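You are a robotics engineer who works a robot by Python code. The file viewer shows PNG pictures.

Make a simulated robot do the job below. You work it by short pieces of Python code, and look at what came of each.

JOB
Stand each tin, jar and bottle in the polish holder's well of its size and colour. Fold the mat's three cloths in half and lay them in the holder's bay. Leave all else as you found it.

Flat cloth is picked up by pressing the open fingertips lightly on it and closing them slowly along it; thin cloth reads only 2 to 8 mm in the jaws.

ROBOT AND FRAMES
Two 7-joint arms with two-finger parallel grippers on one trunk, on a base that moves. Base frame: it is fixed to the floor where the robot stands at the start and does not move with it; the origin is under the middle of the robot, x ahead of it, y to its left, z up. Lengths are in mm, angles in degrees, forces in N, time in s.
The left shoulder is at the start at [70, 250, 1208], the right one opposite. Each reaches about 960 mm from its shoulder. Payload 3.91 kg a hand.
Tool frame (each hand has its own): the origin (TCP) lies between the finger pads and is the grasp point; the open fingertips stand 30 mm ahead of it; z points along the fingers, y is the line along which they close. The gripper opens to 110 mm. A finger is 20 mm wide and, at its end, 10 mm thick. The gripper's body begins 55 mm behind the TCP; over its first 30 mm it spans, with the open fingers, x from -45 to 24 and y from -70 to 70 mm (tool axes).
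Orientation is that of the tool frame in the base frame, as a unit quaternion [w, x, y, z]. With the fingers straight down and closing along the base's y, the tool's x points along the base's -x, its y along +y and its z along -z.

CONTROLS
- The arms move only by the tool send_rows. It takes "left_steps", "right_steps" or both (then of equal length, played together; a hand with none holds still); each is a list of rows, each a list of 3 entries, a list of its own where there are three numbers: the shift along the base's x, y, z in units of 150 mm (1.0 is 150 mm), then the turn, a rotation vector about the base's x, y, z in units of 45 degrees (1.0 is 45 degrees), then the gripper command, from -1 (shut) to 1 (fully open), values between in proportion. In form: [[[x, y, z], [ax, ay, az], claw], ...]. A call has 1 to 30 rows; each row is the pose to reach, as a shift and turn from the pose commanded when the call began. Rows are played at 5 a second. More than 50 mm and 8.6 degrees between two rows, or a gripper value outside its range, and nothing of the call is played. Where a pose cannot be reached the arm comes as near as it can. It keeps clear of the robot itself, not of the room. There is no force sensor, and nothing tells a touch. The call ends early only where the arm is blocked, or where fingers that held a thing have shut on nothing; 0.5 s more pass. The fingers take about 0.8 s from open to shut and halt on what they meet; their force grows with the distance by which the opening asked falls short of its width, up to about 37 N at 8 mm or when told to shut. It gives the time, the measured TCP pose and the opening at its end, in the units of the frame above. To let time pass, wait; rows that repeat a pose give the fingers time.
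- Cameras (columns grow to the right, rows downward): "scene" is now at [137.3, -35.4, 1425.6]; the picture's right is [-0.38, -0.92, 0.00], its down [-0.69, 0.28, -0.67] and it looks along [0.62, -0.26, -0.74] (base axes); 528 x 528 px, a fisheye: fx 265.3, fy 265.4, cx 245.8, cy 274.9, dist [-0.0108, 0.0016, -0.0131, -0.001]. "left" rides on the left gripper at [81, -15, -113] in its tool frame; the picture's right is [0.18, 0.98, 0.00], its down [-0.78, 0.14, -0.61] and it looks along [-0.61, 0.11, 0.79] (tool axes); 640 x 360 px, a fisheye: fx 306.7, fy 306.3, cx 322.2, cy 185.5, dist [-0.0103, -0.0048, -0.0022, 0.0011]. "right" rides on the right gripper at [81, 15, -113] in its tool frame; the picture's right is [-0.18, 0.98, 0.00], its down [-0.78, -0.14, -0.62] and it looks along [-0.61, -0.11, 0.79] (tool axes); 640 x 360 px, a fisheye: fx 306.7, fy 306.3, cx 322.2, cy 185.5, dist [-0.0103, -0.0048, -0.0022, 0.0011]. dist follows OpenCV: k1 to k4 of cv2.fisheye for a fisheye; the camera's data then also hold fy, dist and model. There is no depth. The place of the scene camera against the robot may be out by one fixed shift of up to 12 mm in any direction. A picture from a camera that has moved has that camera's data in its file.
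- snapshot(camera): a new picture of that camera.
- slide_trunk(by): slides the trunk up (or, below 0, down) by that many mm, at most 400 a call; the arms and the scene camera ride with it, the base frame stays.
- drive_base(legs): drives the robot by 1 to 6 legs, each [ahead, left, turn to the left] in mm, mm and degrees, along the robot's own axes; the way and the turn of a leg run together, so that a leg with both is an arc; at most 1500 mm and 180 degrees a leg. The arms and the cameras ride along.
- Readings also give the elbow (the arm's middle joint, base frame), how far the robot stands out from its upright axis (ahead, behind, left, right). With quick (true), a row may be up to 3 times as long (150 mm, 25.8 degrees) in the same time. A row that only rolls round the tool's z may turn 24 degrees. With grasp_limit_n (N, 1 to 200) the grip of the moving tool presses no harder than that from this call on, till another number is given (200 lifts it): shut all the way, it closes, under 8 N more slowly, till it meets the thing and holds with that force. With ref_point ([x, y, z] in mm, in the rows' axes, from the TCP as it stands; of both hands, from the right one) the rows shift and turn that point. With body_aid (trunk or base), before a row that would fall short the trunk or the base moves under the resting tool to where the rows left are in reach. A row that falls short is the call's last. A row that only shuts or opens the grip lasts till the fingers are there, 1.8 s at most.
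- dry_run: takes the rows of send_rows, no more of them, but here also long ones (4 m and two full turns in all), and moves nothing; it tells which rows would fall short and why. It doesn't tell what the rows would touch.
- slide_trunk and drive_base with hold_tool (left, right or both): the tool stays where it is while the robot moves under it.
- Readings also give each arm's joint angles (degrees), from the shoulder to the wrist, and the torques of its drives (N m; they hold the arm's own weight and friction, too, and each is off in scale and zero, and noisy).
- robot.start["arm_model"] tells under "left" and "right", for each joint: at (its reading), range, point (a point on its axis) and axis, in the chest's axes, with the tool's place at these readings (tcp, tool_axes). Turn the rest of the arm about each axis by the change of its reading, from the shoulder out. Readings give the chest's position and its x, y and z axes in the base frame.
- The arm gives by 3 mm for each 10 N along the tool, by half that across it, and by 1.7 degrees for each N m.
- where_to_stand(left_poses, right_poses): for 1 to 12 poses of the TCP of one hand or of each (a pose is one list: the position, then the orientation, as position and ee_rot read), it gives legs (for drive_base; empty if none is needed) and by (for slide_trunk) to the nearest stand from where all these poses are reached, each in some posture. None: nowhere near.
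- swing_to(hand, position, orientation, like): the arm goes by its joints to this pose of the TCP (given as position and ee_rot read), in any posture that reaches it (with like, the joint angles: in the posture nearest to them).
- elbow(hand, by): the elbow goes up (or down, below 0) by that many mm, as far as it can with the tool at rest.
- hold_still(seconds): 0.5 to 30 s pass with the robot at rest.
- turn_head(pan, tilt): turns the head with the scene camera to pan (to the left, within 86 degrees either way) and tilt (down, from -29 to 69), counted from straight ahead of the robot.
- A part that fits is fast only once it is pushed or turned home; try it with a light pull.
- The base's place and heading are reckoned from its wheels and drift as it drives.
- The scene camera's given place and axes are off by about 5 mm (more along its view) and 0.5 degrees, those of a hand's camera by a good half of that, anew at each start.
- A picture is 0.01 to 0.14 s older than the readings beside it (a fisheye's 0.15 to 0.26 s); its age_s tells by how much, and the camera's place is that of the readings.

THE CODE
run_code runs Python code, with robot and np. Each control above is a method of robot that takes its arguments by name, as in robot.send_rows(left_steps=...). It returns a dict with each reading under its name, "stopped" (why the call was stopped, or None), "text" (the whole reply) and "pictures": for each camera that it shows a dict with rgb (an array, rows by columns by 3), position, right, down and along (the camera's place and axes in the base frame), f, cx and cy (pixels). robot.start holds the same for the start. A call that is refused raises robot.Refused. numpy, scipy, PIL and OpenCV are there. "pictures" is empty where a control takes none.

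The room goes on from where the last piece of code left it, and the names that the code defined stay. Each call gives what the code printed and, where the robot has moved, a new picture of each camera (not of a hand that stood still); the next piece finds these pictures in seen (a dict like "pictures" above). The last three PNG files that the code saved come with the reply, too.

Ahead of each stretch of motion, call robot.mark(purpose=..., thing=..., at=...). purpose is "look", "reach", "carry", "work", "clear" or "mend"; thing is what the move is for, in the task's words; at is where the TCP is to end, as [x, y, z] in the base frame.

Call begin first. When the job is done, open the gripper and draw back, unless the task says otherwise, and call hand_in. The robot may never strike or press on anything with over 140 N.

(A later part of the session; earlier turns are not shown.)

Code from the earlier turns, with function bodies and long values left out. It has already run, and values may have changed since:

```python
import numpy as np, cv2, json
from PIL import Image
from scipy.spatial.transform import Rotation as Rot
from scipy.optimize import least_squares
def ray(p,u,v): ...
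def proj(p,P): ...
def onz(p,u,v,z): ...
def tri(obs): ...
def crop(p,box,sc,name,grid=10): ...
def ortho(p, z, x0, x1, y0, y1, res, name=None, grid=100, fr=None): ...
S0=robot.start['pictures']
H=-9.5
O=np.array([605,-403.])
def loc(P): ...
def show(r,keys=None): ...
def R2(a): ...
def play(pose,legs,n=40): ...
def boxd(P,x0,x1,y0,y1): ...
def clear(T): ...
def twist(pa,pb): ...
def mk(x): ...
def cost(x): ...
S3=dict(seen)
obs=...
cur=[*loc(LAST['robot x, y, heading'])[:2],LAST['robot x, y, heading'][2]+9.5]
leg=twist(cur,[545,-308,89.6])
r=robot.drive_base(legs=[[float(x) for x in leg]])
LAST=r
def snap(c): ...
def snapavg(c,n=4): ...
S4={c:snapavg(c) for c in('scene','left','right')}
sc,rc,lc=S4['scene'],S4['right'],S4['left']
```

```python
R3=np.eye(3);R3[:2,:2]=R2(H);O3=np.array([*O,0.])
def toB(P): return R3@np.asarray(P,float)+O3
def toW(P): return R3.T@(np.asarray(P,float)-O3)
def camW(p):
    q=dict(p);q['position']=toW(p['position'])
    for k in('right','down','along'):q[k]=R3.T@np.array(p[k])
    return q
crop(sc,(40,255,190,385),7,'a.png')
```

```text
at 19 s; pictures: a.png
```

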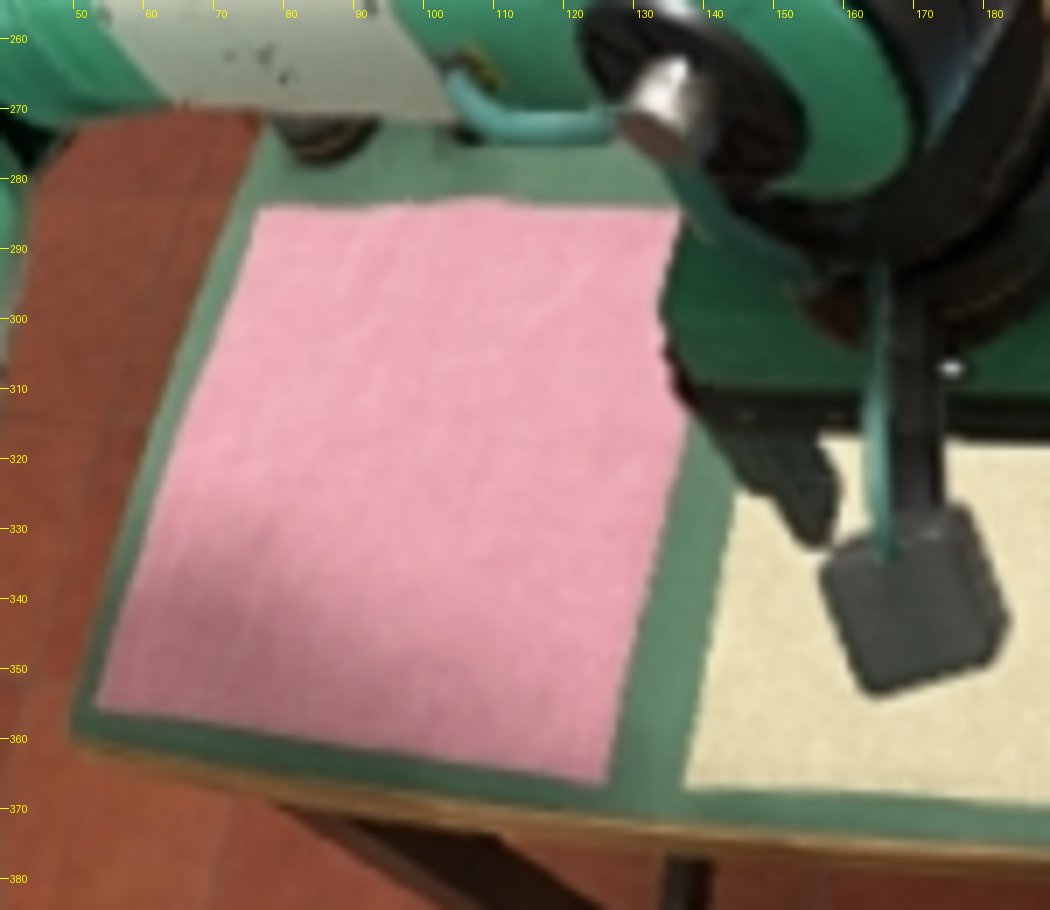

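```python
def adj(p,d):
    # d: 3 shifts (camera axes, mm), 3 turns (camera axes, deg)
    M=np.array([p['right'],p['down'],p['along']]).T
    q=dict(p);q['position']=np.array(p['position'])+M@d[:3]
    M2=M@Rot.from_rotvec(np.radians(d[3:6])).as_matrix()
    q['right'],q['down'],q['along']=M2.T
    return q
def mv(p,d):
    q=dict(p);M=np.eye(3);M[:2,:2]=R2(d[2]);q['position']=M@p['position']+[d[0],d[1],0]
    for k in('right','down','along'):q[k]=M@p[k]
    return q
OB=[(4,'scene',{'creamFR':(239.5,283.7),'creamNR':(238.8,371.7),'blueFL':(250.2,282.8),'blueNL':(251.5,370.5),'blueFR':(335.3,281.8),'blueNR':(352.2,364.3),'bayNL':(237.2,267.5),'bayNR':(341.3,266.3),'pinkFL':(76.2,284.2),'pinkNL':(52.9,355.6),'pinkNR':(126.1,366.6),'creamNL':(137.1,367.2)}),
(4,'right',{'blueFR':(338.1,173.7),'blueFL':(513.7,146.7),'creamFR':(530.1,143.4),'creamFL':(629.5,130.3),'bayNR':(332.3,211.4),'bayNL':(542.8,174.2)}),
(4,'left',{'blueNR':(60.4,38.1),'blueNL':(223.6,32.7),'blueFL':(221.3,205.9),'blueFR':(89,183.6),'creamNR':(249.5,32.7),'creamFR':(240,207.7),'creamNL':(465.9,75.9),'creamFL':(402.7,230.4),'pinkNR':(488.1,81.8),'pinkNL':(596.3,129),'pinkFL':(528.6,238.1),'pinkFR':(420,228.1),'bayNR':(76.3,210.4)}),
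(3,'scene',{'pinkNL':(287.5,334),'pinkNR':(376.3,329),'creamNL':(385.3,328.3),'creamNR':(447.3,320.7),'blueNL':(453,319.5),'blueNR':(491,313.5),'blueFL':(427.7,259.3),'pinkFL':(280.5,258.5),'creamFR':(421.7,259.3)}),
(3,'right',{'pinkNL':(457,34.5),'pinkNR':(230,70.5),'creamNL':(207.8,78.8),'creamNR':(71.5,131),'blueNL':(63.3,137),'blueNR':(7,166.5),'blueFL':(133.5,248),'blueFR':(66.5,251),'bayNR':(63,272)}),
(3,'left',{'pinkNL':(153,101.5),'pinkNR':(32,96.5),'creamNL':(24.7,97.3),'pinkFR':(69.5,212),'creamFL':(58.3,211)})]
SS={3:{c:camW(S3[c]) for c in S3},4:{c:camW(S4[c]) for c in S4}}
names=sorted({n for _,_,o in OB for n in o})
init={}
for st,c,o in OB:
    for n,uv in o.items(): init.setdefault(n,onz(SS[st][c],*uv,825)[:2])
cams=['scene','left','right']
def unpack(x):
    D={c:x[6*i:6*i+6] for i,c in enumerate(cams)}
    P={n:np.r_[x[23+2*i:25+2*i],x[22] if n.startswith('bay') else x[21]] for i,n in enumerate(names)}
    return D,x[18:21],P
def res(x,v=False):
    D,b,P=unpack(x);e=[]
    for st,c,o in OB:
        p=adj(SS[st][c],D[c])
        if st==3:p=mv(p,b)
        for n,uv in o.items():
            d=proj(p,P[n])-uv;e+=list(d/0.5)
            if v and np.abs(d).max()>0.8:print(st,c,n,d)
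    e+=list(D['scene']/[8,8,9,.5,.5,.5])+list(D['left']/[3.5,3.5,3.5,.4,.4,.4])+list(D['right']/[3.5,3.5,3.5,.4,.4,.4])+list(b/[30,30,2])
    return np.array(e)
x0=np.r_[np.zeros(21),825,870,np.concatenate([init[n] for n in names])]
o=least_squares(res,x0,loss='soft_l1');res(o.x,True);D,b,P=unpack(o.x)
np.set_printoptions(precision=2)
print(D,b);
for n in names:print(n,P[n])
cov=np.linalg.inv(o.jac.T@o.jac);print('sd z',np.sqrt(cov[21,21]))
PC=P
```

```text
4 right creamFL [-1.8 -0. ]
4 left creamNL [1.3 0.2]
4 left creamFL [-0.  -1.6]
4 left bayNR [ 0.1 -0.9]
3 right creamNL [-0.8 -0.2]
3 left pinkNR [1.1 0.2]
3 left creamFL [2.3 0.2]
{'scene': array([  6.24,  -5.21, -10.07,  -0.48,   0.28,  -0.16]), 'left': array([-0.72, -1.03,  0.04,  0.03,  0.28,  0.04]), 'right': array([ 2.18, -0.23,  0.72,  0.53, -0.52,  0.01])} [-10.11  -3.8    0.41]
bayNL [547.31 279.44 864.32]
bayNR [846.34 280.59 864.32]
blueFL [580.9  255.42 823.1 ]
blueFR [832.71 253.88 823.1 ]
blueNL [577.33   3.5  823.1 ]
blueNR [829.02   1.26 823.1 ]
creamFL [297.58 256.22 823.1 ]
creamFR [551.12 253.8  823.1 ]
creamNL [295.22   2.09 823.1 ]
creamNR [548.17   1.3  823.1 ]
pinkFL [ 16.88 253.65 823.1 ]
pinkFR [268.32 251.53 823.1 ]
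pinkNL [ 13.27   2.27 823.1 ]
pinkNR [265.26   0.56 823.1 ]
sd z 5.738349552817201
at 19 s; pictures: none, as the robot has not moved
```

```python
CAL=D
def cal(p,c): return adj(camW(p),CAL[c])
s0=cal(S0['scene'],'scene')
o0={'pinkFL':(212.5,275.3),'pinkFR':(204.9,226.9),'pinkNR':(269.5,218.5),'creamFL':(202.7,221.5),'creamFR':(198.3,190.5),'creamNR':(251.9,184.9),'creamNL':(266.1,215.1),'blueFL':(197.5,188.5),'blueFR':(194.3,166.7),'blueNR':(240.3,161.1),'blueNL':(249.9,182.7)}
f=lambda b:np.concatenate([proj(mv(s0,b),PC[n])-uv for n,uv in o0.items()])
oo=least_squares(f,np.zeros(3));print(oo.x,np.abs(oo.fun).max());s0=mv(s0,oo.x)
s3=mv(cal(S3['scene'],'scene'),b);l3=mv(cal(S3['left'],'left'),b)
s4,l4,r4=[cal(S4[c],c) for c in cams]
A={'black tin':((286.9,241.4),(195.3,267.9)),'black jar':((313.8,235.2),(190.9,245.1)),'black bottle':((328.5,221.4),(179.7,227.9)),'brown tin':((348,241.8),(189.5,227.5)),'red tin':((332.7,221.8),(164.5,237.5)),'red jar':((282.7,220.3),(171.1,267.9)),'brown jar':((304.9,210.9),(155.9,252.5)),'brown bottle':((287.8,201.8),(151.1,258.5)),'red bottle':((341.6,198.5),(144.3,222.1))}
IT={}
for n,(a,c) in A.items():
    X,e=tri([(s3,*a),(s0,*c)]);IT[n]=X;print(n,X,e)
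def c4(X,Y):return (300+X/3.6-.5,90+Y/3.6-.5)
def c5(X,Y):return (180+X/6-.5,200+Y/6-.5)
print('brown mid',tri([(r4,*c4(979,422)),(s4,*c5(112,267))]))
print('brown small',tri([(r4,*c4(943,507)),(s4,*c5(121,185))]))
print('brown big',tri([(r4,*c4(1021,304)),(s4,*c5(100,378))]))
ortho(r4,843,200,600,230,530,0.4,'a.png',50)
ortho(s4,843,380,880,230,530,0.5,'b.png',50)
for uv in[(237.2,215.8),(325.5,215.8)]:print(onz(s4,*uv,864))
```

```text
[-3.9  -0.98  0.56] 0.9618619465140057
black tin [ 39.57 302.97 846.73] [array([-0.1,  0.1]), array([-0. , -0.1])]
black jar [122.68 307.81 870.05] [array([-0.2,  0.2]), array([-0.1, -0.2])]
black bottle [170.84 335.87 907.44] [array([ 0.3, -0.4]), array([0.3, 0.4])]
brown tin [247.2  307.39 846.14] [array([ 0.1, -0.1]), array([0.1, 0.1])]
red tin [214.81 401.57 846.58] [array([-0.2,  0.3]), array([-0.2, -0.3])]
red jar [ 31.61 374.69 871.56] [array([-0.,  0.]), array([-0. , -0.1])]
brown jar [113.56 424.66 871.84] [array([-0.2,  0.3]), array([-0.2, -0.4])]
brown bottle [ 51.35 429.81 905.39] [array([-0.1,  0.2]), array([-0.1, -0.2])]
red bottle [252.57 466.2  902.68] [array([-0.3,  0.5]), array([-0.3, -0.5])]
brown mid (array([422.82, 395.63, 838.89]), [array([0. , 0.2]), array([-0. ,  0.1])])
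brown small (array([420.86, 460.64, 836.98]), [array([0. , 0.2]), array([-0. ,  0.1])])
brown big (array([424.42, 319.89, 839.47]), [array([0., 0.]), array([-0.,  0.])])
[545.37 499.21 864.  ]
[848.51 504.75 864.  ]
at 19 s; pictures: a.png, b.png
```

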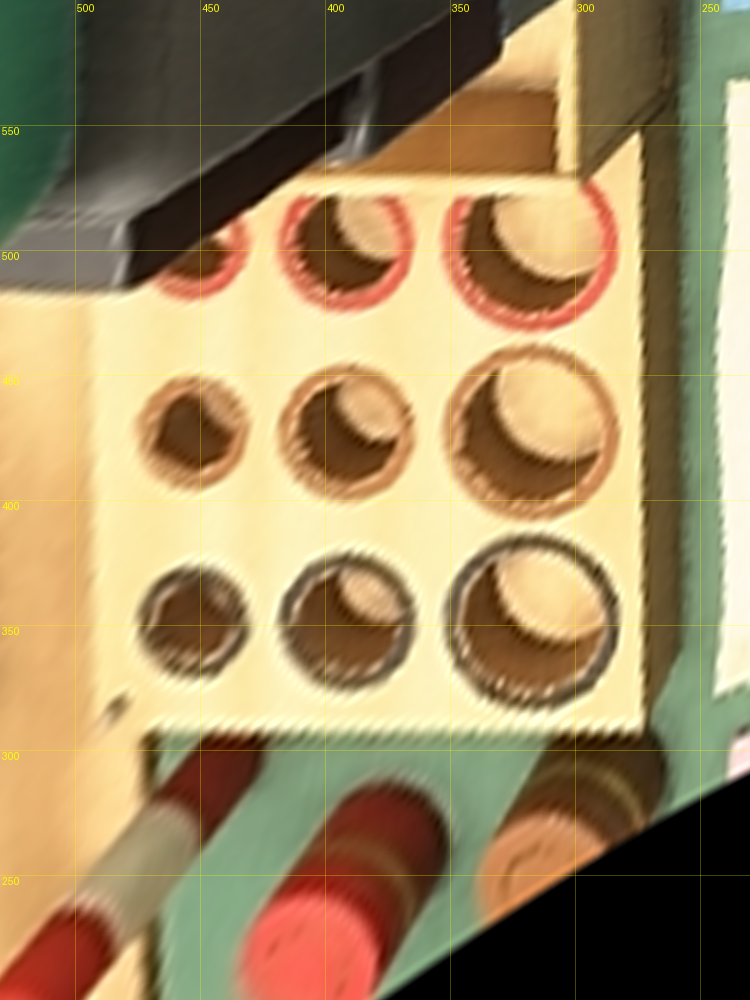

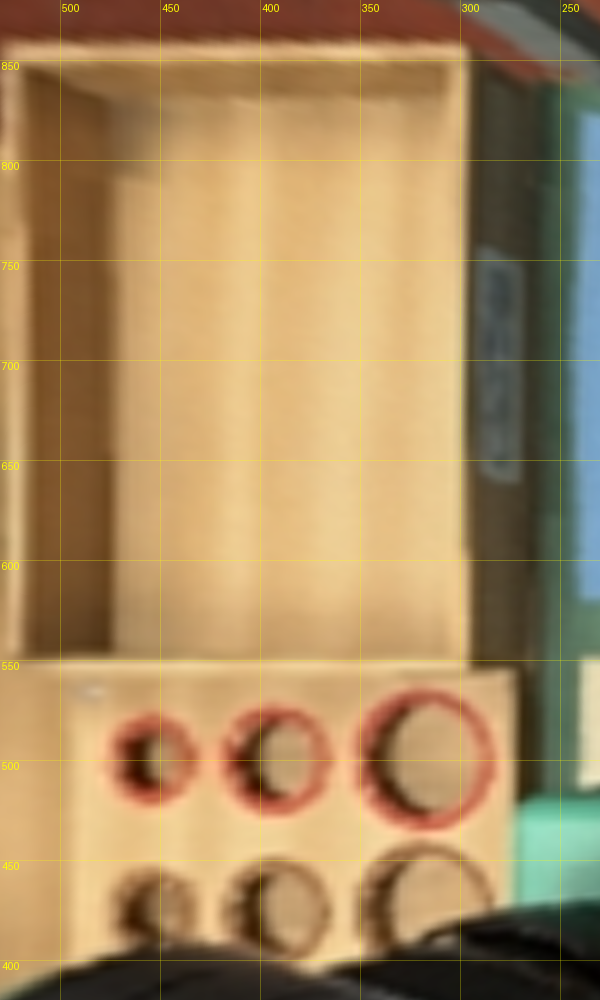

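```python
RW=Rot.from_matrix(R3)
RDEF=Rot.from_matrix(np.array([[0,-1,0],[-1,0,0],[0,0,-1.]]).T)  # tool x to the robot, y to its left, z down (W axes)
def ori(yaw=0,lean=0):
    # yaw about vertical; lean: fingers point ahead (+Y) by that angle
    return Rot.from_euler('x',lean,degrees=True)*Rot.from_euler('z',yaw,degrees=True)*RDEF
def q2R(q): return Rot.from_quat([q[1],q[2],q[3],q[0]])
def meas(r,h): return toW(r[h+'_position']),RW.inv()*q2R(r[h+'_ee_rot'])
CMD={h:[*meas(LAST,h),110.] for h in('left','right')}
def row(h,P,R,w):
    P0,R0,_=CMD[h]
    return [[float(v) for v in R3@(np.asarray(P)-P0)/150],[float(v) for v in R3@np.degrees((R*R0.inv()).as_rotvec())/45],float(np.clip(w/55-1,-1,1))]
for h in CMD:print(h,CMD[h][0],(CMD[h][1]*RDEF.inv()).as_euler('xyz',degrees=True))
def dry(**k):
    a={h+'_steps':[row(h,*p) for p in v] for h,v in k.items()}
    r=robot.dry_run(**a);return r['text']
for n,P,y in[('brown bottle',(51,430,885),0),('brown bottle',(51,430,885),30),('red bottle',(253,466,885),0),('red small well',(498,461,890),0),('red small well',(498,461,890),-30),('black tin',(40,303,866),0)]:
    print(n,y,dry(left=[((300,200,1000),ori(y),60),(np.array(P)+[0,0,80],ori(y),60),(P,ori(y),60)]))
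for h in('left','right'):
    P,R=meas(LAST,h);p=camW(S4[h])
    for s_ in(1,-1):
        print(h,s_,[proj(p,P+R.apply([x,s_*54.9,30])) for x in(10,-10)],[proj(p,P+R.apply([x,s_*64.9,30])) for x in(10,)])
im=Image.new('RGB',(1200,1000))
im.paste(crop(S4['left'],(175,100,250,165),7.6,None),(0,0));im.paste(crop(S4['left'],(400,135,475,200),7.6,None),(600,0))
im.paste(crop(S4['right'],(175,135,250,200),7.6,None),(0,500));im.paste(crop(S4['right'],(400,100,475,165),7.6,None),(600,500));im.save('a.png')
```

```text
left [ 466.17   21.33 1041.8 ] [-0.38 -0.28 -0.89]
right [ 824.03  104.03 1034.3 ] [ 0.28  0.51 -0.89]
brown bottle 0 left hand would fall short: row 2, 3 (row 2: joint 7 at its end (1 is at the shoulder); short by 11.0 mm and 0.0 degrees; another posture of the arm reaches the last pose; with body_aid the robot looks for a place from which the rows are in reach)
brown bottle 30 every row is in reach
red bottle 0 every row is in reach
red small well 0 every row is in reach
red small well -30 left hand would fall short: row 3 (row 3: joint 7 at its end (1 is at the shoulder); short by 30.0 mm and 0.0 degrees; another posture of the arm reaches the last pose; with body_aid the robot looks for a place from which the rows are in reach)
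black tin 0 every row is in reach
left 1 [array([422.57, 143.47]), array([410.91, 172.18])] [array([438.11, 146.75])]
left -1 [array([221.69, 111.16]), array([221.38, 143.57])] [array([203.96, 109.2 ])]
right 1 [array([422.76, 111.28]), array([423.11, 143.66])] [array([440.52, 109.31])]
right -1 [array([222.01, 143.59]), array([233.71, 172.21])] [array([206.51, 146.86])]
at 19 s; pictures: scene, a.png
```

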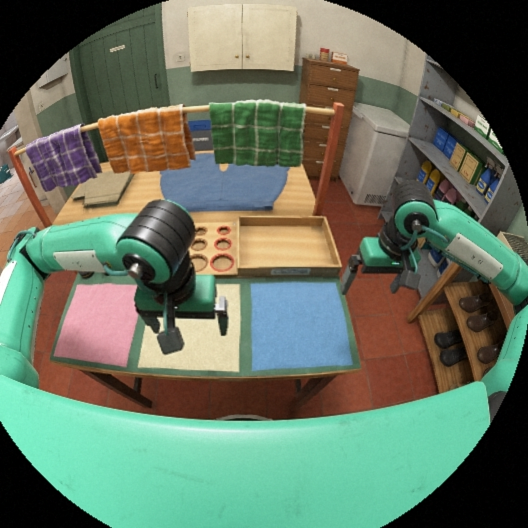

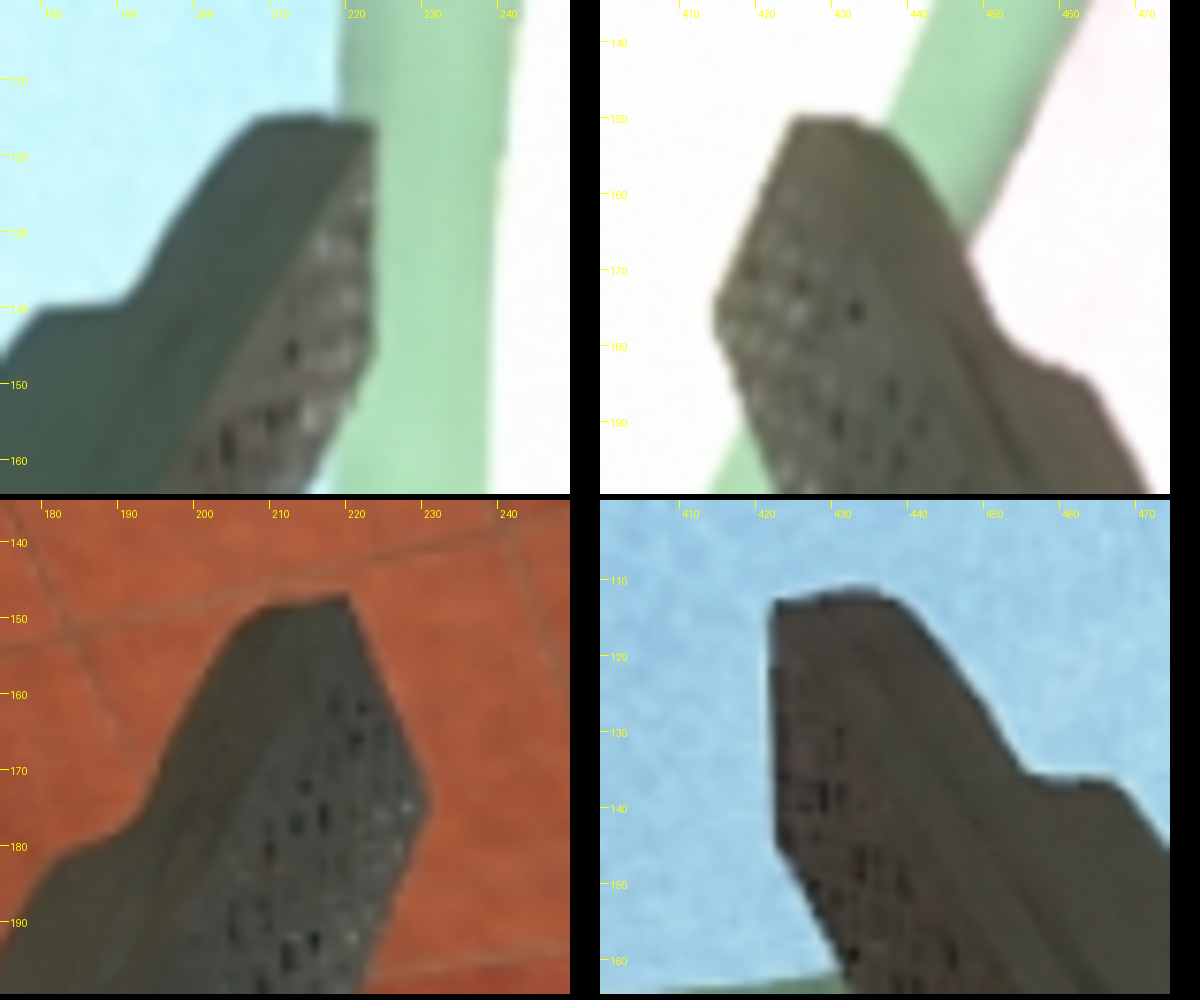

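```python
crop(S3['scene'],(170,80,490,215),3.8,'a.png')
crop(S4['scene'],(0,85,360,235),3.4,'b.png')
crop(S0['scene'],(20,90,160,290),5,'c.png')
```

```text
at 19 s; pictures: a.png, b.png, c.png
```

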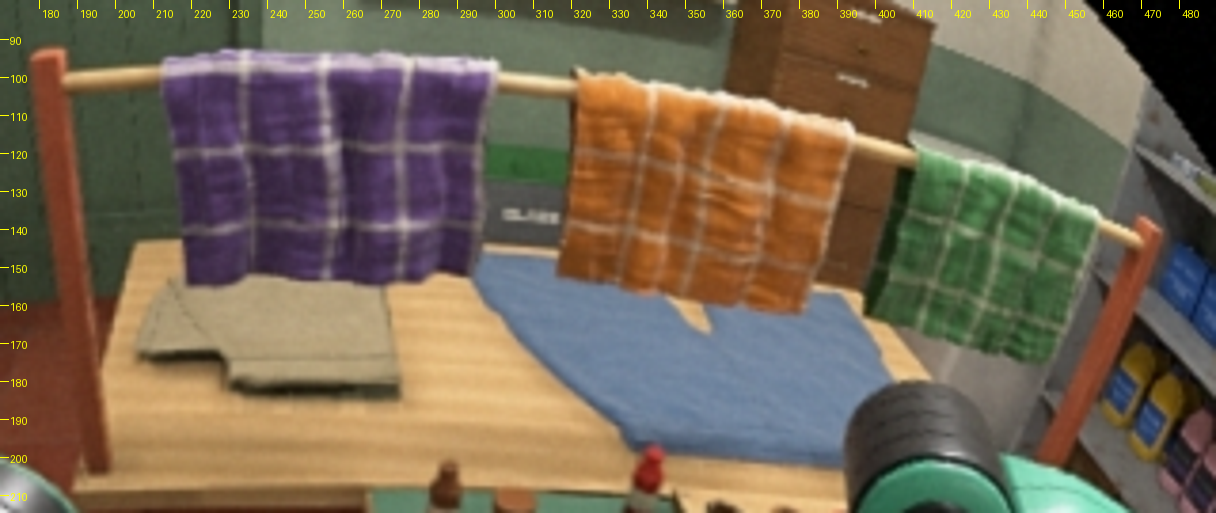

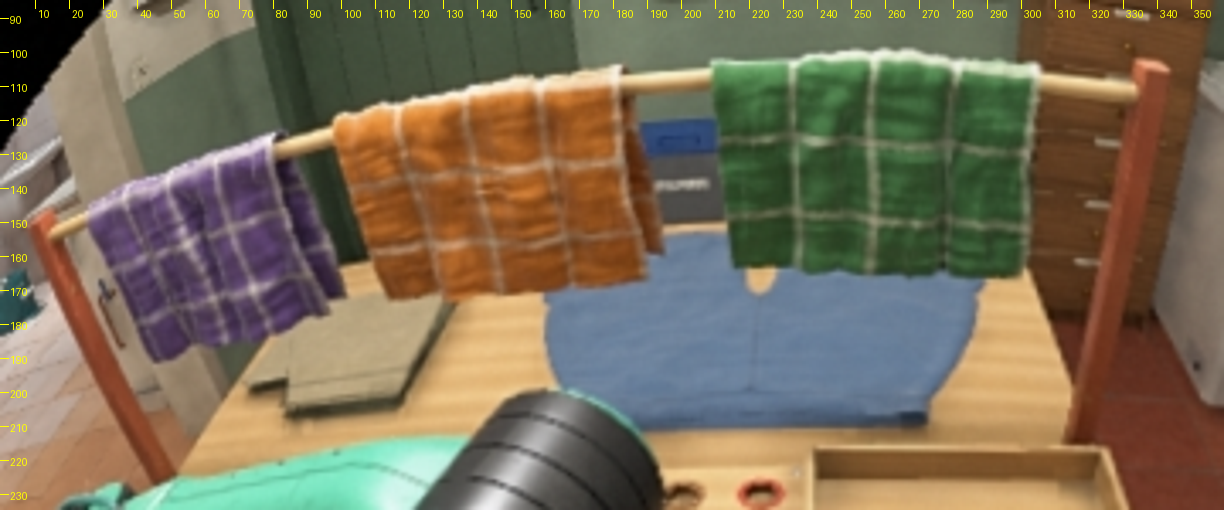

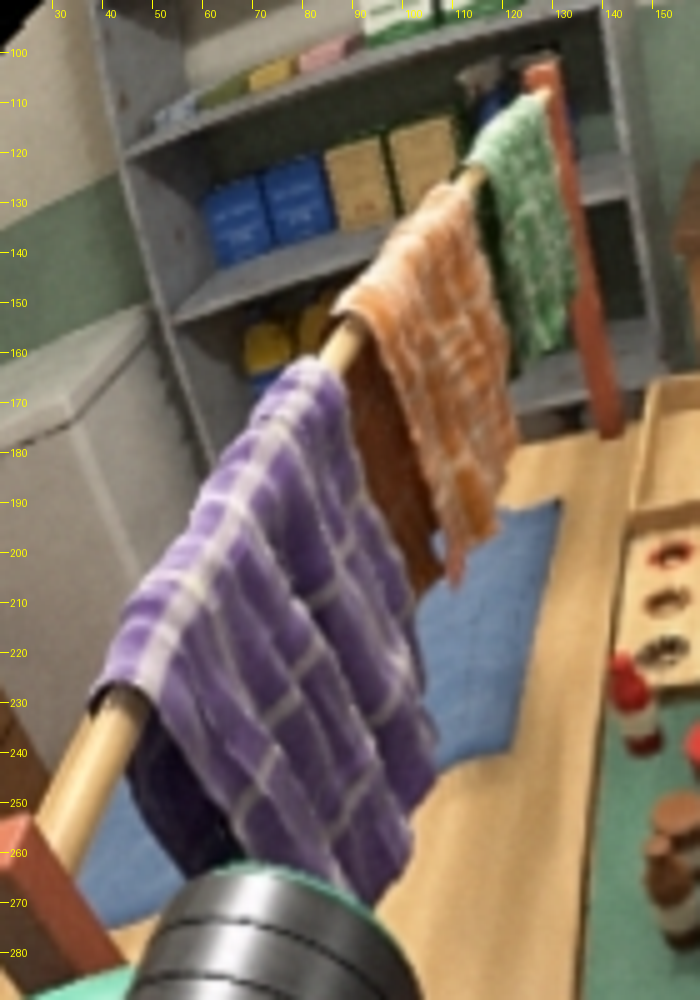

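```python
a3=lambda X,Y:(170+X/3.8-.5,80+Y/3.8-.5); a4=lambda X,Y:(X/3.4-.5,85+Y/3.4-.5); a0=lambda X,Y:(20+X/5-.5,90+Y/5-.5)
for n,o_ in {'orange BL':[(s3,*a3(557,276)),(s4,*a4(387,299)),(s0,*a0(455,589))],'orange BR':[(s3,*a3(805,313)),(s4,*a4(646,280))],'green BL':[(s3,*a3(878,318)),(s4,*a4(733,267))],'green BR':[(s3,*a3(1045,363)),(s4,*a4(1024,277))],'purple BR':[(s3,*a3(475,275)),(s4,*a4(330,314))],'post R':[(s3,*a3(1149,224)),(s4,*a4(1151,65)),(s0,*a0(541,63))],'rail R':[(s3,*a3(1140,241)),(s4,*a4(1137,93))]}.items():
    print(n,*tri(o_))
AM=robot.start['arm_model']
def fk(h,q,r=None):
    r=r or LAST
    m=AM[h];Rc=np.eye(3);t=np.zeros(3);pts=[]
    for i in range(7):
        pts.append(Rc@np.array(m['point'][i])+t)
        Ri=Rot.from_rotvec(np.array(m['axis'][i])*np.radians(q[i]-m['at'][i])).as_matrix();p=np.array(m['point'][i])
        t=t+Rc@(p-Ri@p);Rc=Rc@Ri
    C=np.array(r['chest axes']).T;c=np.array(r['chest position'])
    return toW(C@(Rc@np.array(m['tcp'])+t)+c),Rot.from_matrix(R3.T@C@Rc@np.array(m['tool_axes']).T),[toW(C@p+c) for p in pts]
for h in CMD:
    P,R,pts=fk(h,LAST[h+'_joint angles']);print(P,CMD[h][0],np.degrees((R*CMD[h][1].inv()).magnitude()),np.array(pts).round().tolist())
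def ik(h,P,R,q0,ez=None):
    lo,hi=np.array(AM[h]['range']).T;lo=lo.copy();hi=hi.copy();lo[6]=-400;hi[6]=400
    def f(q):
        p,r_,pts=fk(h,q);return np.r_[p-P,np.degrees((r_*R.inv()).as_rotvec())*5,(q-q0)[:3]*0.02]
    o=least_squares(f,np.clip(q0,lo+.1,hi-.1),bounds=(lo,hi));p,r_,pts=fk(h,o.x)
    return o.x,np.linalg.norm(p-P),pts[3]
for n,P,y,l in[('brown bottle',(51,430,885),45,15),('red bottle',(253,466,885),45,15),('red bottle',(253,466,885),45,0),('red small well',(498,461,890),45,15),('red small well',(498,461,890),45,0),('black tin',(40,303,866),45,0),('pink L',(40,128,853),90,0),('bay L',(596,440,860),90,0),('bay L',(596,440,960),90,15)]:
    q,e,el=ik('left',np.array(P),ori(y,l),np.array(LAST['left_joint angles']));print(n,y,l,q.round(),round(e,1),el.round())
for n,P,y,l in[('pink R',(240,128,853),-90,0),('cream R',(520,128,853),-90,0),('blue R',(805,128,853),-90,0),('bay R',(796,440,860),-90,0),('bay R',(796,440,960),-90,15)]:
    q,e,el=ik('right',np.array(P),ori(y,l),np.array(LAST['right_joint angles']));print(n,y,l,q.round(),round(e,1),el.round())
```

```text
orange BL [ 148.77  530.83 1048.22] [array([0.3, 0. ]), array([-0.2,  0.2]), array([-0.3,  0.1])]
orange BR [ 403.55  534.11 1038.65] [array([-0. ,  0.3]), array([-0. , -0.3])]
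green BL [ 482.98  527.14 1051.16] [array([-0. ,  0.3]), array([-0. , -0.3])]
green BR [ 742.32  542.1  1035.88] [array([-0. ,  0.4]), array([-0. , -0.6])]
purple BR [  76.19  539.63 1038.49] [array([0. , 0.2]), array([-0. , -0.2])]
post R [ 827.94  550.48 1249.69] [array([0.1, 0. ]), array([-0.1, -0.1]), array([-0. ,  0.1])]
rail R [ 818.67  546.9  1223.91] [array([-0. ,  0.3]), array([-0. , -0.4])]
[ 465.54   17.91 1043.38] [ 466.17   21.33 1041.8 ] 0.15015883301516525 [[375.0, -243.0, 1208.0], [300.0, -242.0, 1208.0], [241.0, -141.0, 1181.0], [122.0, 107.0, 1121.0], [236.0, 91.0, 1157.0], [464.0, 19.0, 1233.0], [465.0, 19.0, 1178.0]]
[ 822.86  100.7  1035.93] [ 824.03  104.03 1034.3 ] 0.2683024101476822 [[724.0, -249.0, 1208.0], [799.0, -251.0, 1207.0], [908.0, -200.0, 1197.0], [1153.0, -65.0, 1175.0], [1053.0, 0.0, 1192.0], [824.0, 99.0, 1226.0], [824.0, 100.0, 1171.0]]
brown bottle 45 15 [  68.   50.  -72.   61. -105.   69. -125.] 0.0 [   8.   15. 1112.]
red bottle 45 15 [  69.   34.  -73.   64. -115.   74. -106.] 0.0 [  95.   83. 1093.]
red bottle 45 0 [  72.   26.  -72.   47. -108.   87. -115.] 0.0 [ 146.  113. 1103.]
red small well 45 15 [  71.   11.  -75.   57. -123.   79.  -89.] 0.0 [ 251.  136. 1085.]
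red small well 45 0 [  74.    3.  -73.   38. -112.   87. -101.] 0.0 [ 306.  145. 1106.]
black tin 45 0 [  64.   62.  -75.   78. -100.   80. -119.] 0.0 [ -43.  -52. 1124.]
pink L 90 0 [  60.   85.  -84.  109. -101.   68.  -63.] 0.0 [ -96. -187. 1182.]
bay L 90 0 [  73.  -10.  -73.   25. -115.   83.  -54.] 0.0 [ 397.  132. 1101.]
bay L 90 15 [  76.    1.  -74.   55. -122.   86.  -38.] 0.0 [ 317.  148. 1119.]
pink R -90 0 [  66.  -23.  -90.   64. -114.   87.   -4.] 15.9 [ 630.   81. 1060.]
cream R -90 0 [  65.   15.  -88.  106. -115.   92.   -1.] 0.0 [ 890.  102. 1041.]
blue R -90 0 [  64.   57.  -87.  121. -112.   82.  -25.] 0.0 [1127.  -45. 1105.]
bay R -90 0 [  73.   24.  -79.   53. -105.   83.  -63.] 0.0 [ 948.  105. 1099.]
bay R -90 15 [  77.   33.  -78.   73. -111.   80.  -52.] 0.0 [1006.   85. 1136.]
at 19 s; pictures: none, as the robot has not moved
```

```python
from scipy.spatial.transform import Slerp
def ori(yaw=0,lean=0,fwd=0):
    # lean: about the closing line (fingers point away from the camera's side); fwd: whole hand about table X
    return Rot.from_euler('x',fwd,degrees=True)*Rot.from_euler('z',yaw,degrees=True)*Rot.from_euler('x',lean,degrees=True)*RDEF
def plan(ways,blend=35,acc=450):
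    # ways: {hand:[(P,R,w,vmax),...]}; equal lengths. Returns rows of poses for each hand
    hs=list(ways);n=len(ways[hs[0]])
    Ps={h:np.array([CMD[h][0]]+[np.asarray(w[0],float) for w in ways[h]]) for h in hs}
    Rs={h:Rot.concatenate([CMD[h][1]]+[w[1] for w in ways[h]]) for h in hs}
    Ws={h:np.array([CMD[h][2]]+[w[2] for w in ways[h]],float) for h in hs}
    V=[w[3] for w in ways[hs[0]]]
    L=np.array([max(max(np.linalg.norm(Ps[h][i+1]-Ps[h][i]),np.degrees((Rs[h][i+1]*Rs[h][i].inv()).magnitude())*5.8,1.) for h in hs) for i in range(n)])
    S=np.r_[0,np.cumsum(L)];s=np.linspace(0,S[-1],int(S[-1]/0.5)+2)
    u=np.interp(s,S,np.arange(n+1))
    for i in range(1,n):pass
    def pos(h,s):
        P=np.stack([np.interp(s,S,Ps[h][:,k]) for k in range(3)],-1)
        for i in range(1,n):
            b_=min(blend,L[i-1]*.5,L[i]*.5);m=np.abs(s-S[i])<b_
            t=((s[m]-S[i]+b_)/(2*b_))[:,None]
            A=Ps[h][i]+(Ps[h][i-1]-Ps[h][i])*b_/L[i-1];C=Ps[h][i]+(Ps[h][i+1]-Ps[h][i])*b_/L[i]
            P[m]=(1-t)**2*A+2*t*(1-t)*Ps[h][i]+t**2*C
        return P
    v=np.array([V[min(int(x),n-1)] for x in u],float);v[0]=v[-1]=8;ds=s[1]-s[0]
    for i in range(1,len(s)):v[i]=min(v[i],np.sqrt(v[i-1]**2+2*acc*ds))
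    for i in range(len(s)-2,-1,-1):v[i]=min(v[i],np.sqrt(v[i+1]**2+2*acc*ds))
    t=np.r_[0,np.cumsum(2*ds/(v[1:]+v[:-1]))];N=int(np.ceil(t[-1]/0.2))
    ss=np.interp(np.arange(1,N+1)*t[-1]/N,t,s);uu=np.clip(np.interp(ss,S,np.arange(n+1)),0,n)
    return {h:list(zip(pos(h,ss),Slerp(np.arange(n+1),Rs[h])(uu),np.interp(uu,np.arange(n+1),Ws[h]))) for h in hs}
def send(rows,**k):
    global LAST
    assert all(len(v)<=30 for v in rows.values()),[len(v) for v in rows.values()]
    r=robot.send_rows(**{h+'_steps':[row(h,*p) for p in v] for h,v in rows.items()},**k);LAST=r
    for h,v in rows.items():
        CMD[h]=[np.array(v[-1][0],float),v[-1][1],v[-1][2]]
        P,R=meas(r,h)
        print(h,len(v),'rows; at',P,'err',P-CMD[h][0],'ang %.1f'%np.degrees((R*CMD[h][1].inv()).magnitude()),'width',r[h+'_width'],'q',np.round(r[h+'_joint angles']).astype(int).tolist())
        if r['stopped']:CMD[h][:2]=[P,R]
    if r['stopped']:print('STOPPED',r['text'])
    return r
def go(blend=35,acc=450,kw={},**ways): return send(plan(ways,blend,acc),**kw)
def mark(p,t,W): robot.mark(purpose=p,thing=t,at=[float(x) for x in toB(W)])
rows=plan({'left':[((300,270,1005),ori(20,15),70,230)]})
print(dry(**rows))
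mark('reach','red bottle',(253,466,888))
r=send(rows)
M1={c:snapavg(c) for c in('left','scene')};M1r=LAST
Image.fromarray(M1['left']['rgb']).resize((1280,720),Image.BICUBIC).save('a.png')
```

```text
every row is in reach
left 9 rows; at [ 299.36  268.69 1005.8 ] err [-0.64 -1.31  0.8 ] ang 0.2 width 71.1 q [79, 51, -78, 113, -111, 93, -100]
at 22 s; pictures: scene, left, a.png
```

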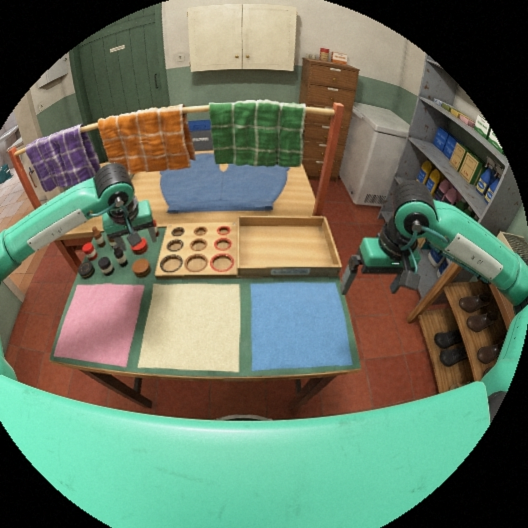

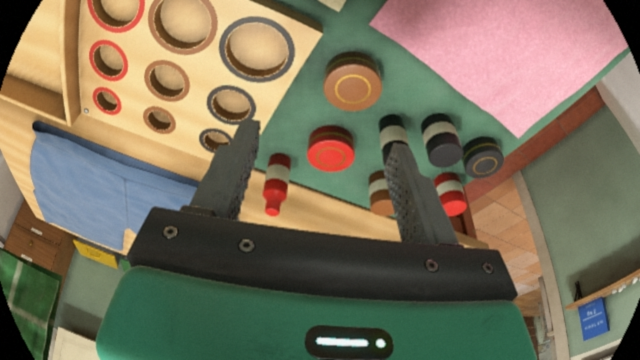

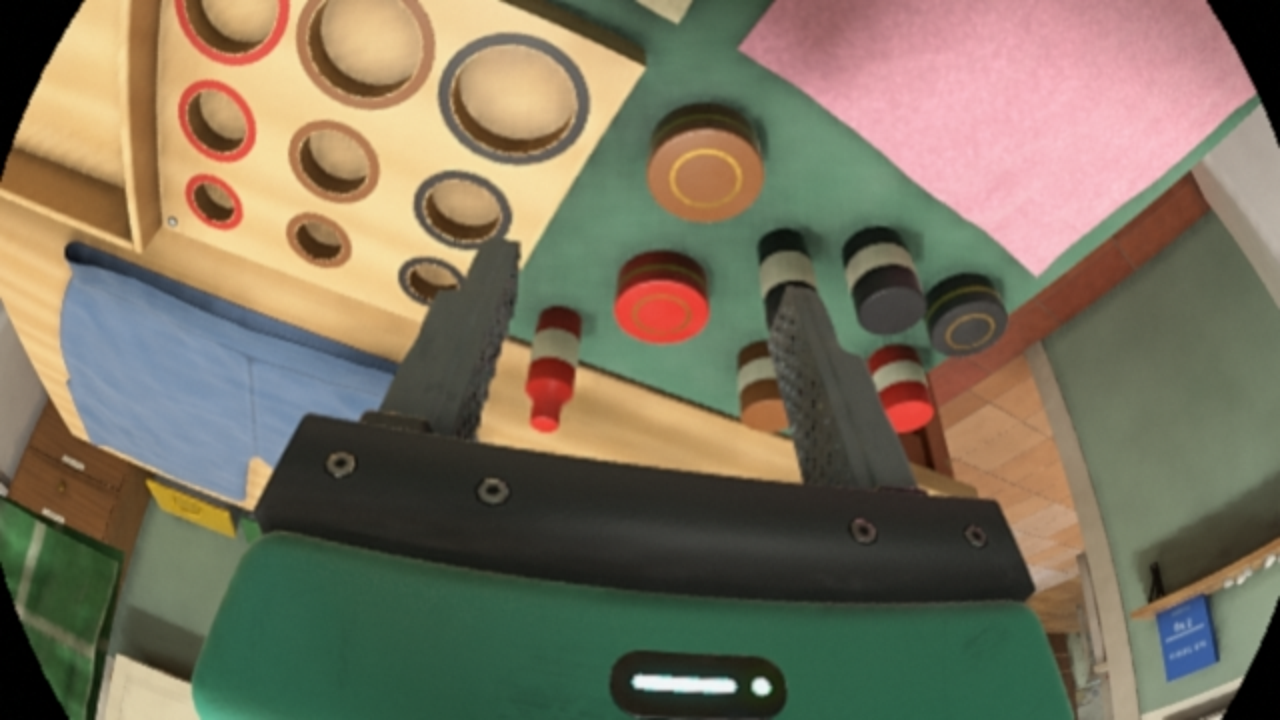

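```python
from scipy.ndimage import map_coordinates, gaussian_filter1d
def sample(p,P):
    uv=proj(p,P);img=p['rgb'].astype(float)
    ok=(uv[...,0]>1)&(uv[...,0]<img.shape[1]-2)&(uv[...,1]>1)&(uv[...,1]<img.shape[0]-2)
    return np.stack([map_coordinates(img[...,k],[uv[...,1],uv[...,0]],order=1,mode='nearest') for k in range(3)],-1),ok
def ringfit(p,c,z,r0,win=5,it=3,fixr=False,angs=None):
    # outer edge of a coloured ring on the pale plate
    c=np.array(c[:2],float);r=r0;th=np.radians(np.arange(0,360,5) if angs is None else angs)
    for k in range(it):
        rr=r+np.arange(-win,win+.01,.2)
        P=np.stack([c[0]+np.outer(np.cos(th),rr),c[1]+np.outer(np.sin(th),rr),np.full((len(th),len(rr)),z)],-1)
        S,ok=sample(p,P);g=gaussian_filter1d(S[...,1],3,axis=1,order=1,mode='nearest')
        j=g.argmax(1);st=g.max(1);m=ok.all(1)&(st>0.35*np.median(st))&(j>1)&(j<len(rr)-2)
        Q=P[np.arange(len(th)),j][m][:,:2]
        o=least_squares(lambda x:np.r_[np.linalg.norm(Q-x[:2],axis=1)-x[2],(x[2]-r0)*(30 if fixr else 0)],[*c,r],loss='cauchy',f_scale=.4)
        c,r=o.x[:2],o.x[2];win=max(2.0,win*.6)
    e=np.abs(o.fun[:-1]);return c,r,int((e<.7).sum()),float(np.median(e))
l5=cal(M1['left'],'left');s5=cal(M1['scene'],'scene')
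WX={'black':347,'brown':423,'red':499};WY={'tin':(320,35.3),'jar':(395,27.3),'bottle':(461,22.3)}
WO={}
for nm,p in(('l5',l5),('s5',s5),('r4',r4)):
    for cn,x in WX.items():
        for kn,(y,r0) in WY.items():
            c,r,n,e=ringfit(p,(x,y),839,r0);print(nm,cn,kn,c,round(r,2),n,round(e,2));WO[nm,cn+' '+kn]=(proj(p,[*c,839]),n)
ortho(l5,839,-20,560,230,520,0.5,'a.png',50)
ortho(s5,839,-20,560,230,520,0.5,'b.png',50)
```

```text
l5 black tin [347.08 323.31] 36.14 72 0.15
l5 black jar [346.74 399.13] 27.83 64 0.19
l5 black bottle [346.53 462.67] 22.62 47 0.2
l5 brown tin [421.26 323.44] 32.79 34 0.38
l5 brown jar [422.07 396.82] 24.41 37 0.48
l5 brown bottle [424.67 463.7 ] 22.91 72 0.18
l5 red tin [499.48 327.27] 31.84 21 0.56
l5 red jar [500.18 398.12] 24.37 42 0.45
l5 red bottle [503.15 465.01] 22.85 72 0.17
s5 black tin [345.44 321.57] 35.57 65 0.38
s5 black jar [345.26 394.69] 27.0 62 0.36
s5 black bottle [345.19 458.45] 22.13 53 0.44
s5 brown tin [421.84 321.09] 35.24 66 0.24
s5 brown jar [421.74 393.94] 26.54 62 0.42
s5 brown bottle [421.54 456.59] 21.64 69 0.24
s5 red tin [498.56 320.92] 35.5 66 0.34
s5 red jar [498.06 395.13] 27.49 63 0.41
s5 red bottle [497.99 457.64] 21.73 70 0.3
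r4 black tin [345.18 321.31] 35.66 56 0.39
r4 black jar [345.65 395.99] 27.75 50 0.45
r4 black bottle [345.48 458.28] 22.34 51 0.42
r4 brown tin [422.1  321.59] 35.73 60 0.37
r4 brown jar [421.89 396.3 ] 27.6 58 0.34
r4 brown bottle [421.92 458.89] 22.48 55 0.32
r4 red tin [498.61 321.91] 35.64 43 0.23
r4 red jar [498.41 396.36] 27.38 53 0.26
r4 red bottle [499.12 459.52] 22.97 34 0.55
at 22 s; pictures: a.png, b.png
```

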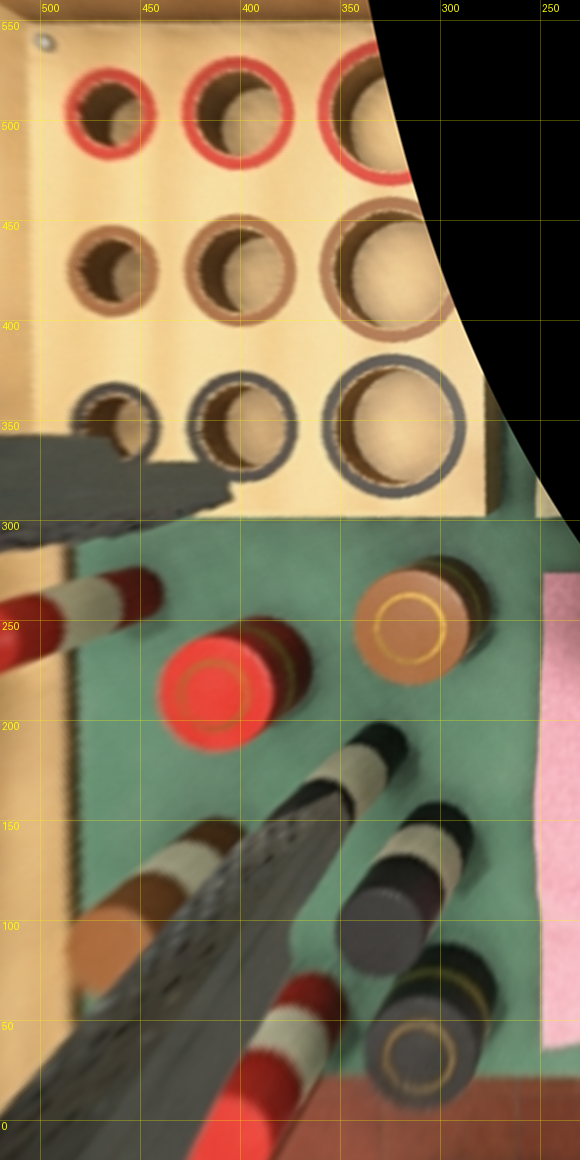

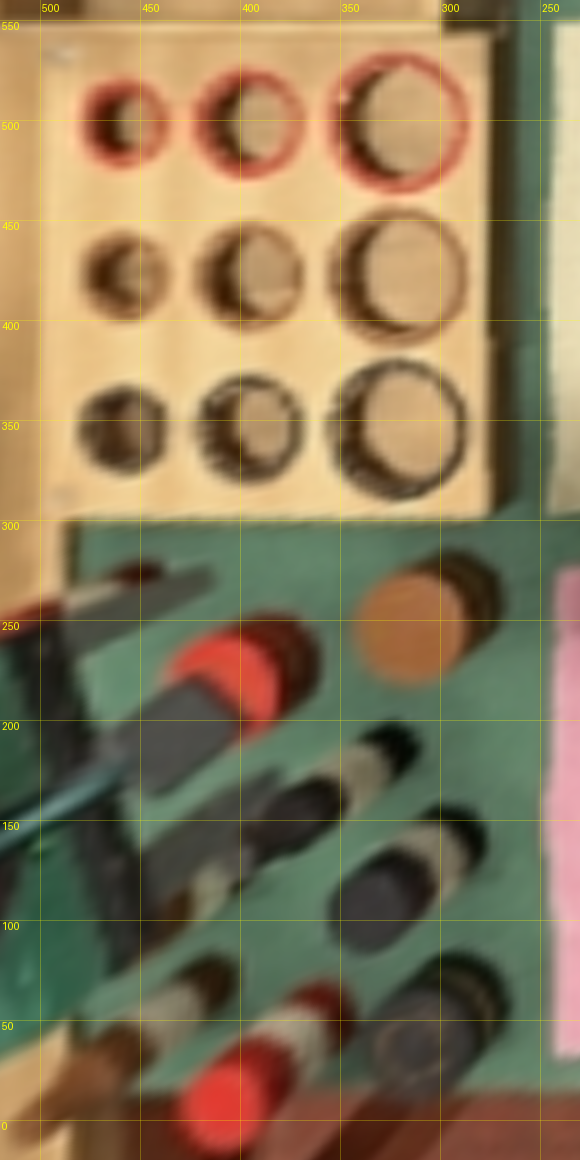

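```python
for cn,x in {'black':346.7,'brown':425,'red':503.2}.items():
    for kn,(y,r0) in {'tin':(323.6,36.2),'jar':(400,28),'bottle':(463.7,22.8)}.items():
        c,r,n,e=ringfit(l5,(x,y),839,r0,win=2.5);print(cn,kn,c,round(r,2),n,round(e,2));WO['l5',cn+' '+kn]=(proj(l5,[*c,839]),n)
RAW={'s3':('scene',camW(S3['scene'])),'l3':('left',camW(S3['left'])),'r3':('right',camW(S3['right'])),'s4':('scene',camW(S4['scene'])),'l4':('left',camW(S4['left'])),'r4':('right',camW(S4['right'])),'l5':('left',camW(M1['left']))}
OBS={c[0]+str(st):dict(o_) for st,c,o_ in OB}
for k,n in(('r4','creamFL'),('l4','creamFL'),('l3','creamFL')):OBS[k].pop(n)
OBS['l5']={'pinkFR':(368.5,23.5),'pinkFL':(519.3,137.3),'creamFL':(340,11.7)}
for (nm,n),(uv,cnt) in WO.items():
    if cnt>=40:OBS['s4' if nm=='s5' else nm]['w '+n]=tuple(uv)
TIPS={'left':[((9,-54.9,30),(224,115.5)),((-9,-54.9,30),(224,146)),((9,54.9,30),(424.5,149.5)),((-9,54.9,30),(414,175.5))],
      'right':[((9,54.9,30),(422,112.5)),((-9,54.9,30),(422.5,144.5)),((9,-54.9,30),(220.5,147)),((-9,-54.9,30),(231.5,174))]}
r4_=dict(left_position=[1068.3,-458.9,1041.8],left_ee_rot=[-0.001,-0.64,0.768,-0.004],right_position=[1434.9,-436.4,1034.3],right_ee_rot=[-0.001,-0.64,0.768,0.005])
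TIPW={h:[(meas(r4_,h)[0]+meas(r4_,h)[1].apply(p),uv) for p,uv in TIPS[h]] for h in TIPS}
names=sorted({n for o_ in OBS.values() for n in o_})
init={n:(PC[n][:2] if n in PC else [WX[n.split()[1]],WY[n.split()[2]][0]]) for n in names}
def shiftcam(p,d):
    q=dict(p);q['position']=p['position']+d[:3];M=Rot.from_rotvec(np.radians(d[3:6])).as_matrix()
    for k in('right','down','along'):q[k]=M@p[k]
    return q
PE=['l4','r4','l5']
def unpack(x):
    D={c:x[6*i:6*i+6] for i,c in enumerate(cams)};E={k:x[24+6*i:30+6*i] for i,k in enumerate(PE)};E['l3']=E['l4'];E['r3']=E['r4'];k0=24+6*len(PE)
    P={n:np.r_[x[k0+2*i:k0+2+2*i],x[22] if n.startswith('bay') else x[23] if n.startswith('w ') else x[21]] for i,n in enumerate(names)}
    return D,x[18:21],E,P
def res(x,v=False):
    D,b,E,P=unpack(x);e=[]
    for k,o_ in OBS.items():
        c,p=RAW[k];p=adj(p,D[c])
        if k in E:p=shiftcam(p,E[k])
        if k[1]=='3':p=mv(p,b)
        d=proj(p,np.array([P[n] for n in o_]))-np.array(list(o_.values()))
        for n,dd in zip(o_,d):
            e+=list(dd/(0.25 if n.startswith('w ') else 0.6))
            if v and np.abs(dd).max()>0.7:print(k,n,dd)
    for h in TIPW:
        p=adj(RAW[h[0]+'4'][1],D[h])
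        for X,uv in TIPW[h]:
            e+=list((proj(p,X)-uv)/0.8)
            if v:print('tip',h,proj(p,X)-uv)
    e+=list(D['scene']/[8,8,9,.5,.5,.5])+list(D['left']/[2,2,2.5,.3,.3,.3])+list(D['right']/[2,2,2.5,.3,.3,.3])+list(b/[30,30,2])
    for k in PE:e+=list(E[k]/[2.2,2.2,2.2,.25,.25,.25])
    return np.array(e)
x0=np.r_[np.zeros(21),825,866,841,np.zeros(6*len(PE)),np.concatenate([init[n] for n in names])]
o=least_squares(res,x0,loss='soft_l1');res(o.x,True);D,b,E,P=unpack(o.x)
print(D,b,E)
for n in names:print(n,P[n])
cov=np.linalg.inv(o.jac.T@o.jac);print('sd z',np.sqrt(cov[21,21]))
```

```text
black tin [347.08 323.31] 36.14 72 0.18
black jar [346.73 399.13] 27.84 64 0.17
black bottle [346.57 462.67] 22.6 47 0.19
brown tin [425.39 324.05] 36.48 50 0.0
brown jar [424.96 400.09] 28.05 72 0.2
brown bottle [424.68 463.69] 22.9 72 0.2
red tin [504.13 324.66] 36.7 36 0.02
red jar [503.52 401.26] 28.15 72 0.18
red bottle [503.15 465.01] 22.86 72 0.19
l4 creamNL [1.25 0.17]
l4 pinkNR [-0.77 -0.34]
l4 bayNR [ 0.21 -0.92]
l3 pinkNR [1.08 0.3 ]
l3 creamNL [-0.73  0.52]
tip left [0.05 1.35]
tip left [-0.33 -0.01]
tip left [ 0.19 -0.31]
tip left [-0.03 -0.71]
tip right [0.04 1.96]
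tip right [ 0.01 -0.59]
tip right [0.13 0.23]
tip right [-0.14 -0.88]
{'scene': array([ 7.92, -2.28, -8.67, -0.19,  0.19, -0.21]), 'left': array([-2.02, -2.44,  0.19, -0.04,  0.17, -0.01]), 'right': array([ 1.45, -0.16,  1.28,  0.38, -0.22,  0.04])} [-6.06 -4.33  0.39] {'l4': array([0.14, 0.55, 0.54, 0.07, 0.11, 0.1 ]), 'r4': array([-0.5 ,  0.19,  0.71, -0.17, -0.16, -0.02]), 'l5': array([-0.07, -0.64, -2.31, -0.1 ,  0.35, -0.17]), 'l3': array([0.14, 0.55, 0.54, 0.07, 0.11, 0.1 ]), 'r3': array([-0.5 ,  0.19,  0.71, -0.17, -0.16, -0.02])}
bayNL [547.74 278.44 866.2 ]
bayNR [845.52 279.98 866.2 ]
blueFL [581.43 254.61 825.02]
blueFR [832.01 253.5  825.02]
blueNL [578.22   3.9  825.02]
blueNR [828.22   2.04 825.02]
creamFL [298.41 254.65 825.02]
creamFR [551.8  253.   825.02]
creamNL [298.02   2.1  825.02]
creamNR [549.28   1.67 825.02]
pinkFL [ 20.61 251.66 825.02]
pinkFR [270.83 250.75 825.02]
pinkNL [ 17.65   1.78 825.02]
pinkNR [268.3    0.47 825.02]
w black bottle [347.92 454.62 842.3 ]
w black jar [347.9  392.69 842.3 ]
w black tin [347.94 318.81 842.3 ]
w brown bottle [423.89 454.86 842.3 ]
w brown jar [423.93 392.93 842.3 ]
w brown tin [424.1  319.03 842.3 ]
w red bottle [499.91 455.33 842.3 ]
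w red jar [499.97 393.33 842.3 ]
w red tin [500.43 319.22 842.3 ]
sd z 2.7517455708910936
at 22 s; pictures: none, as the robot has not moved
```

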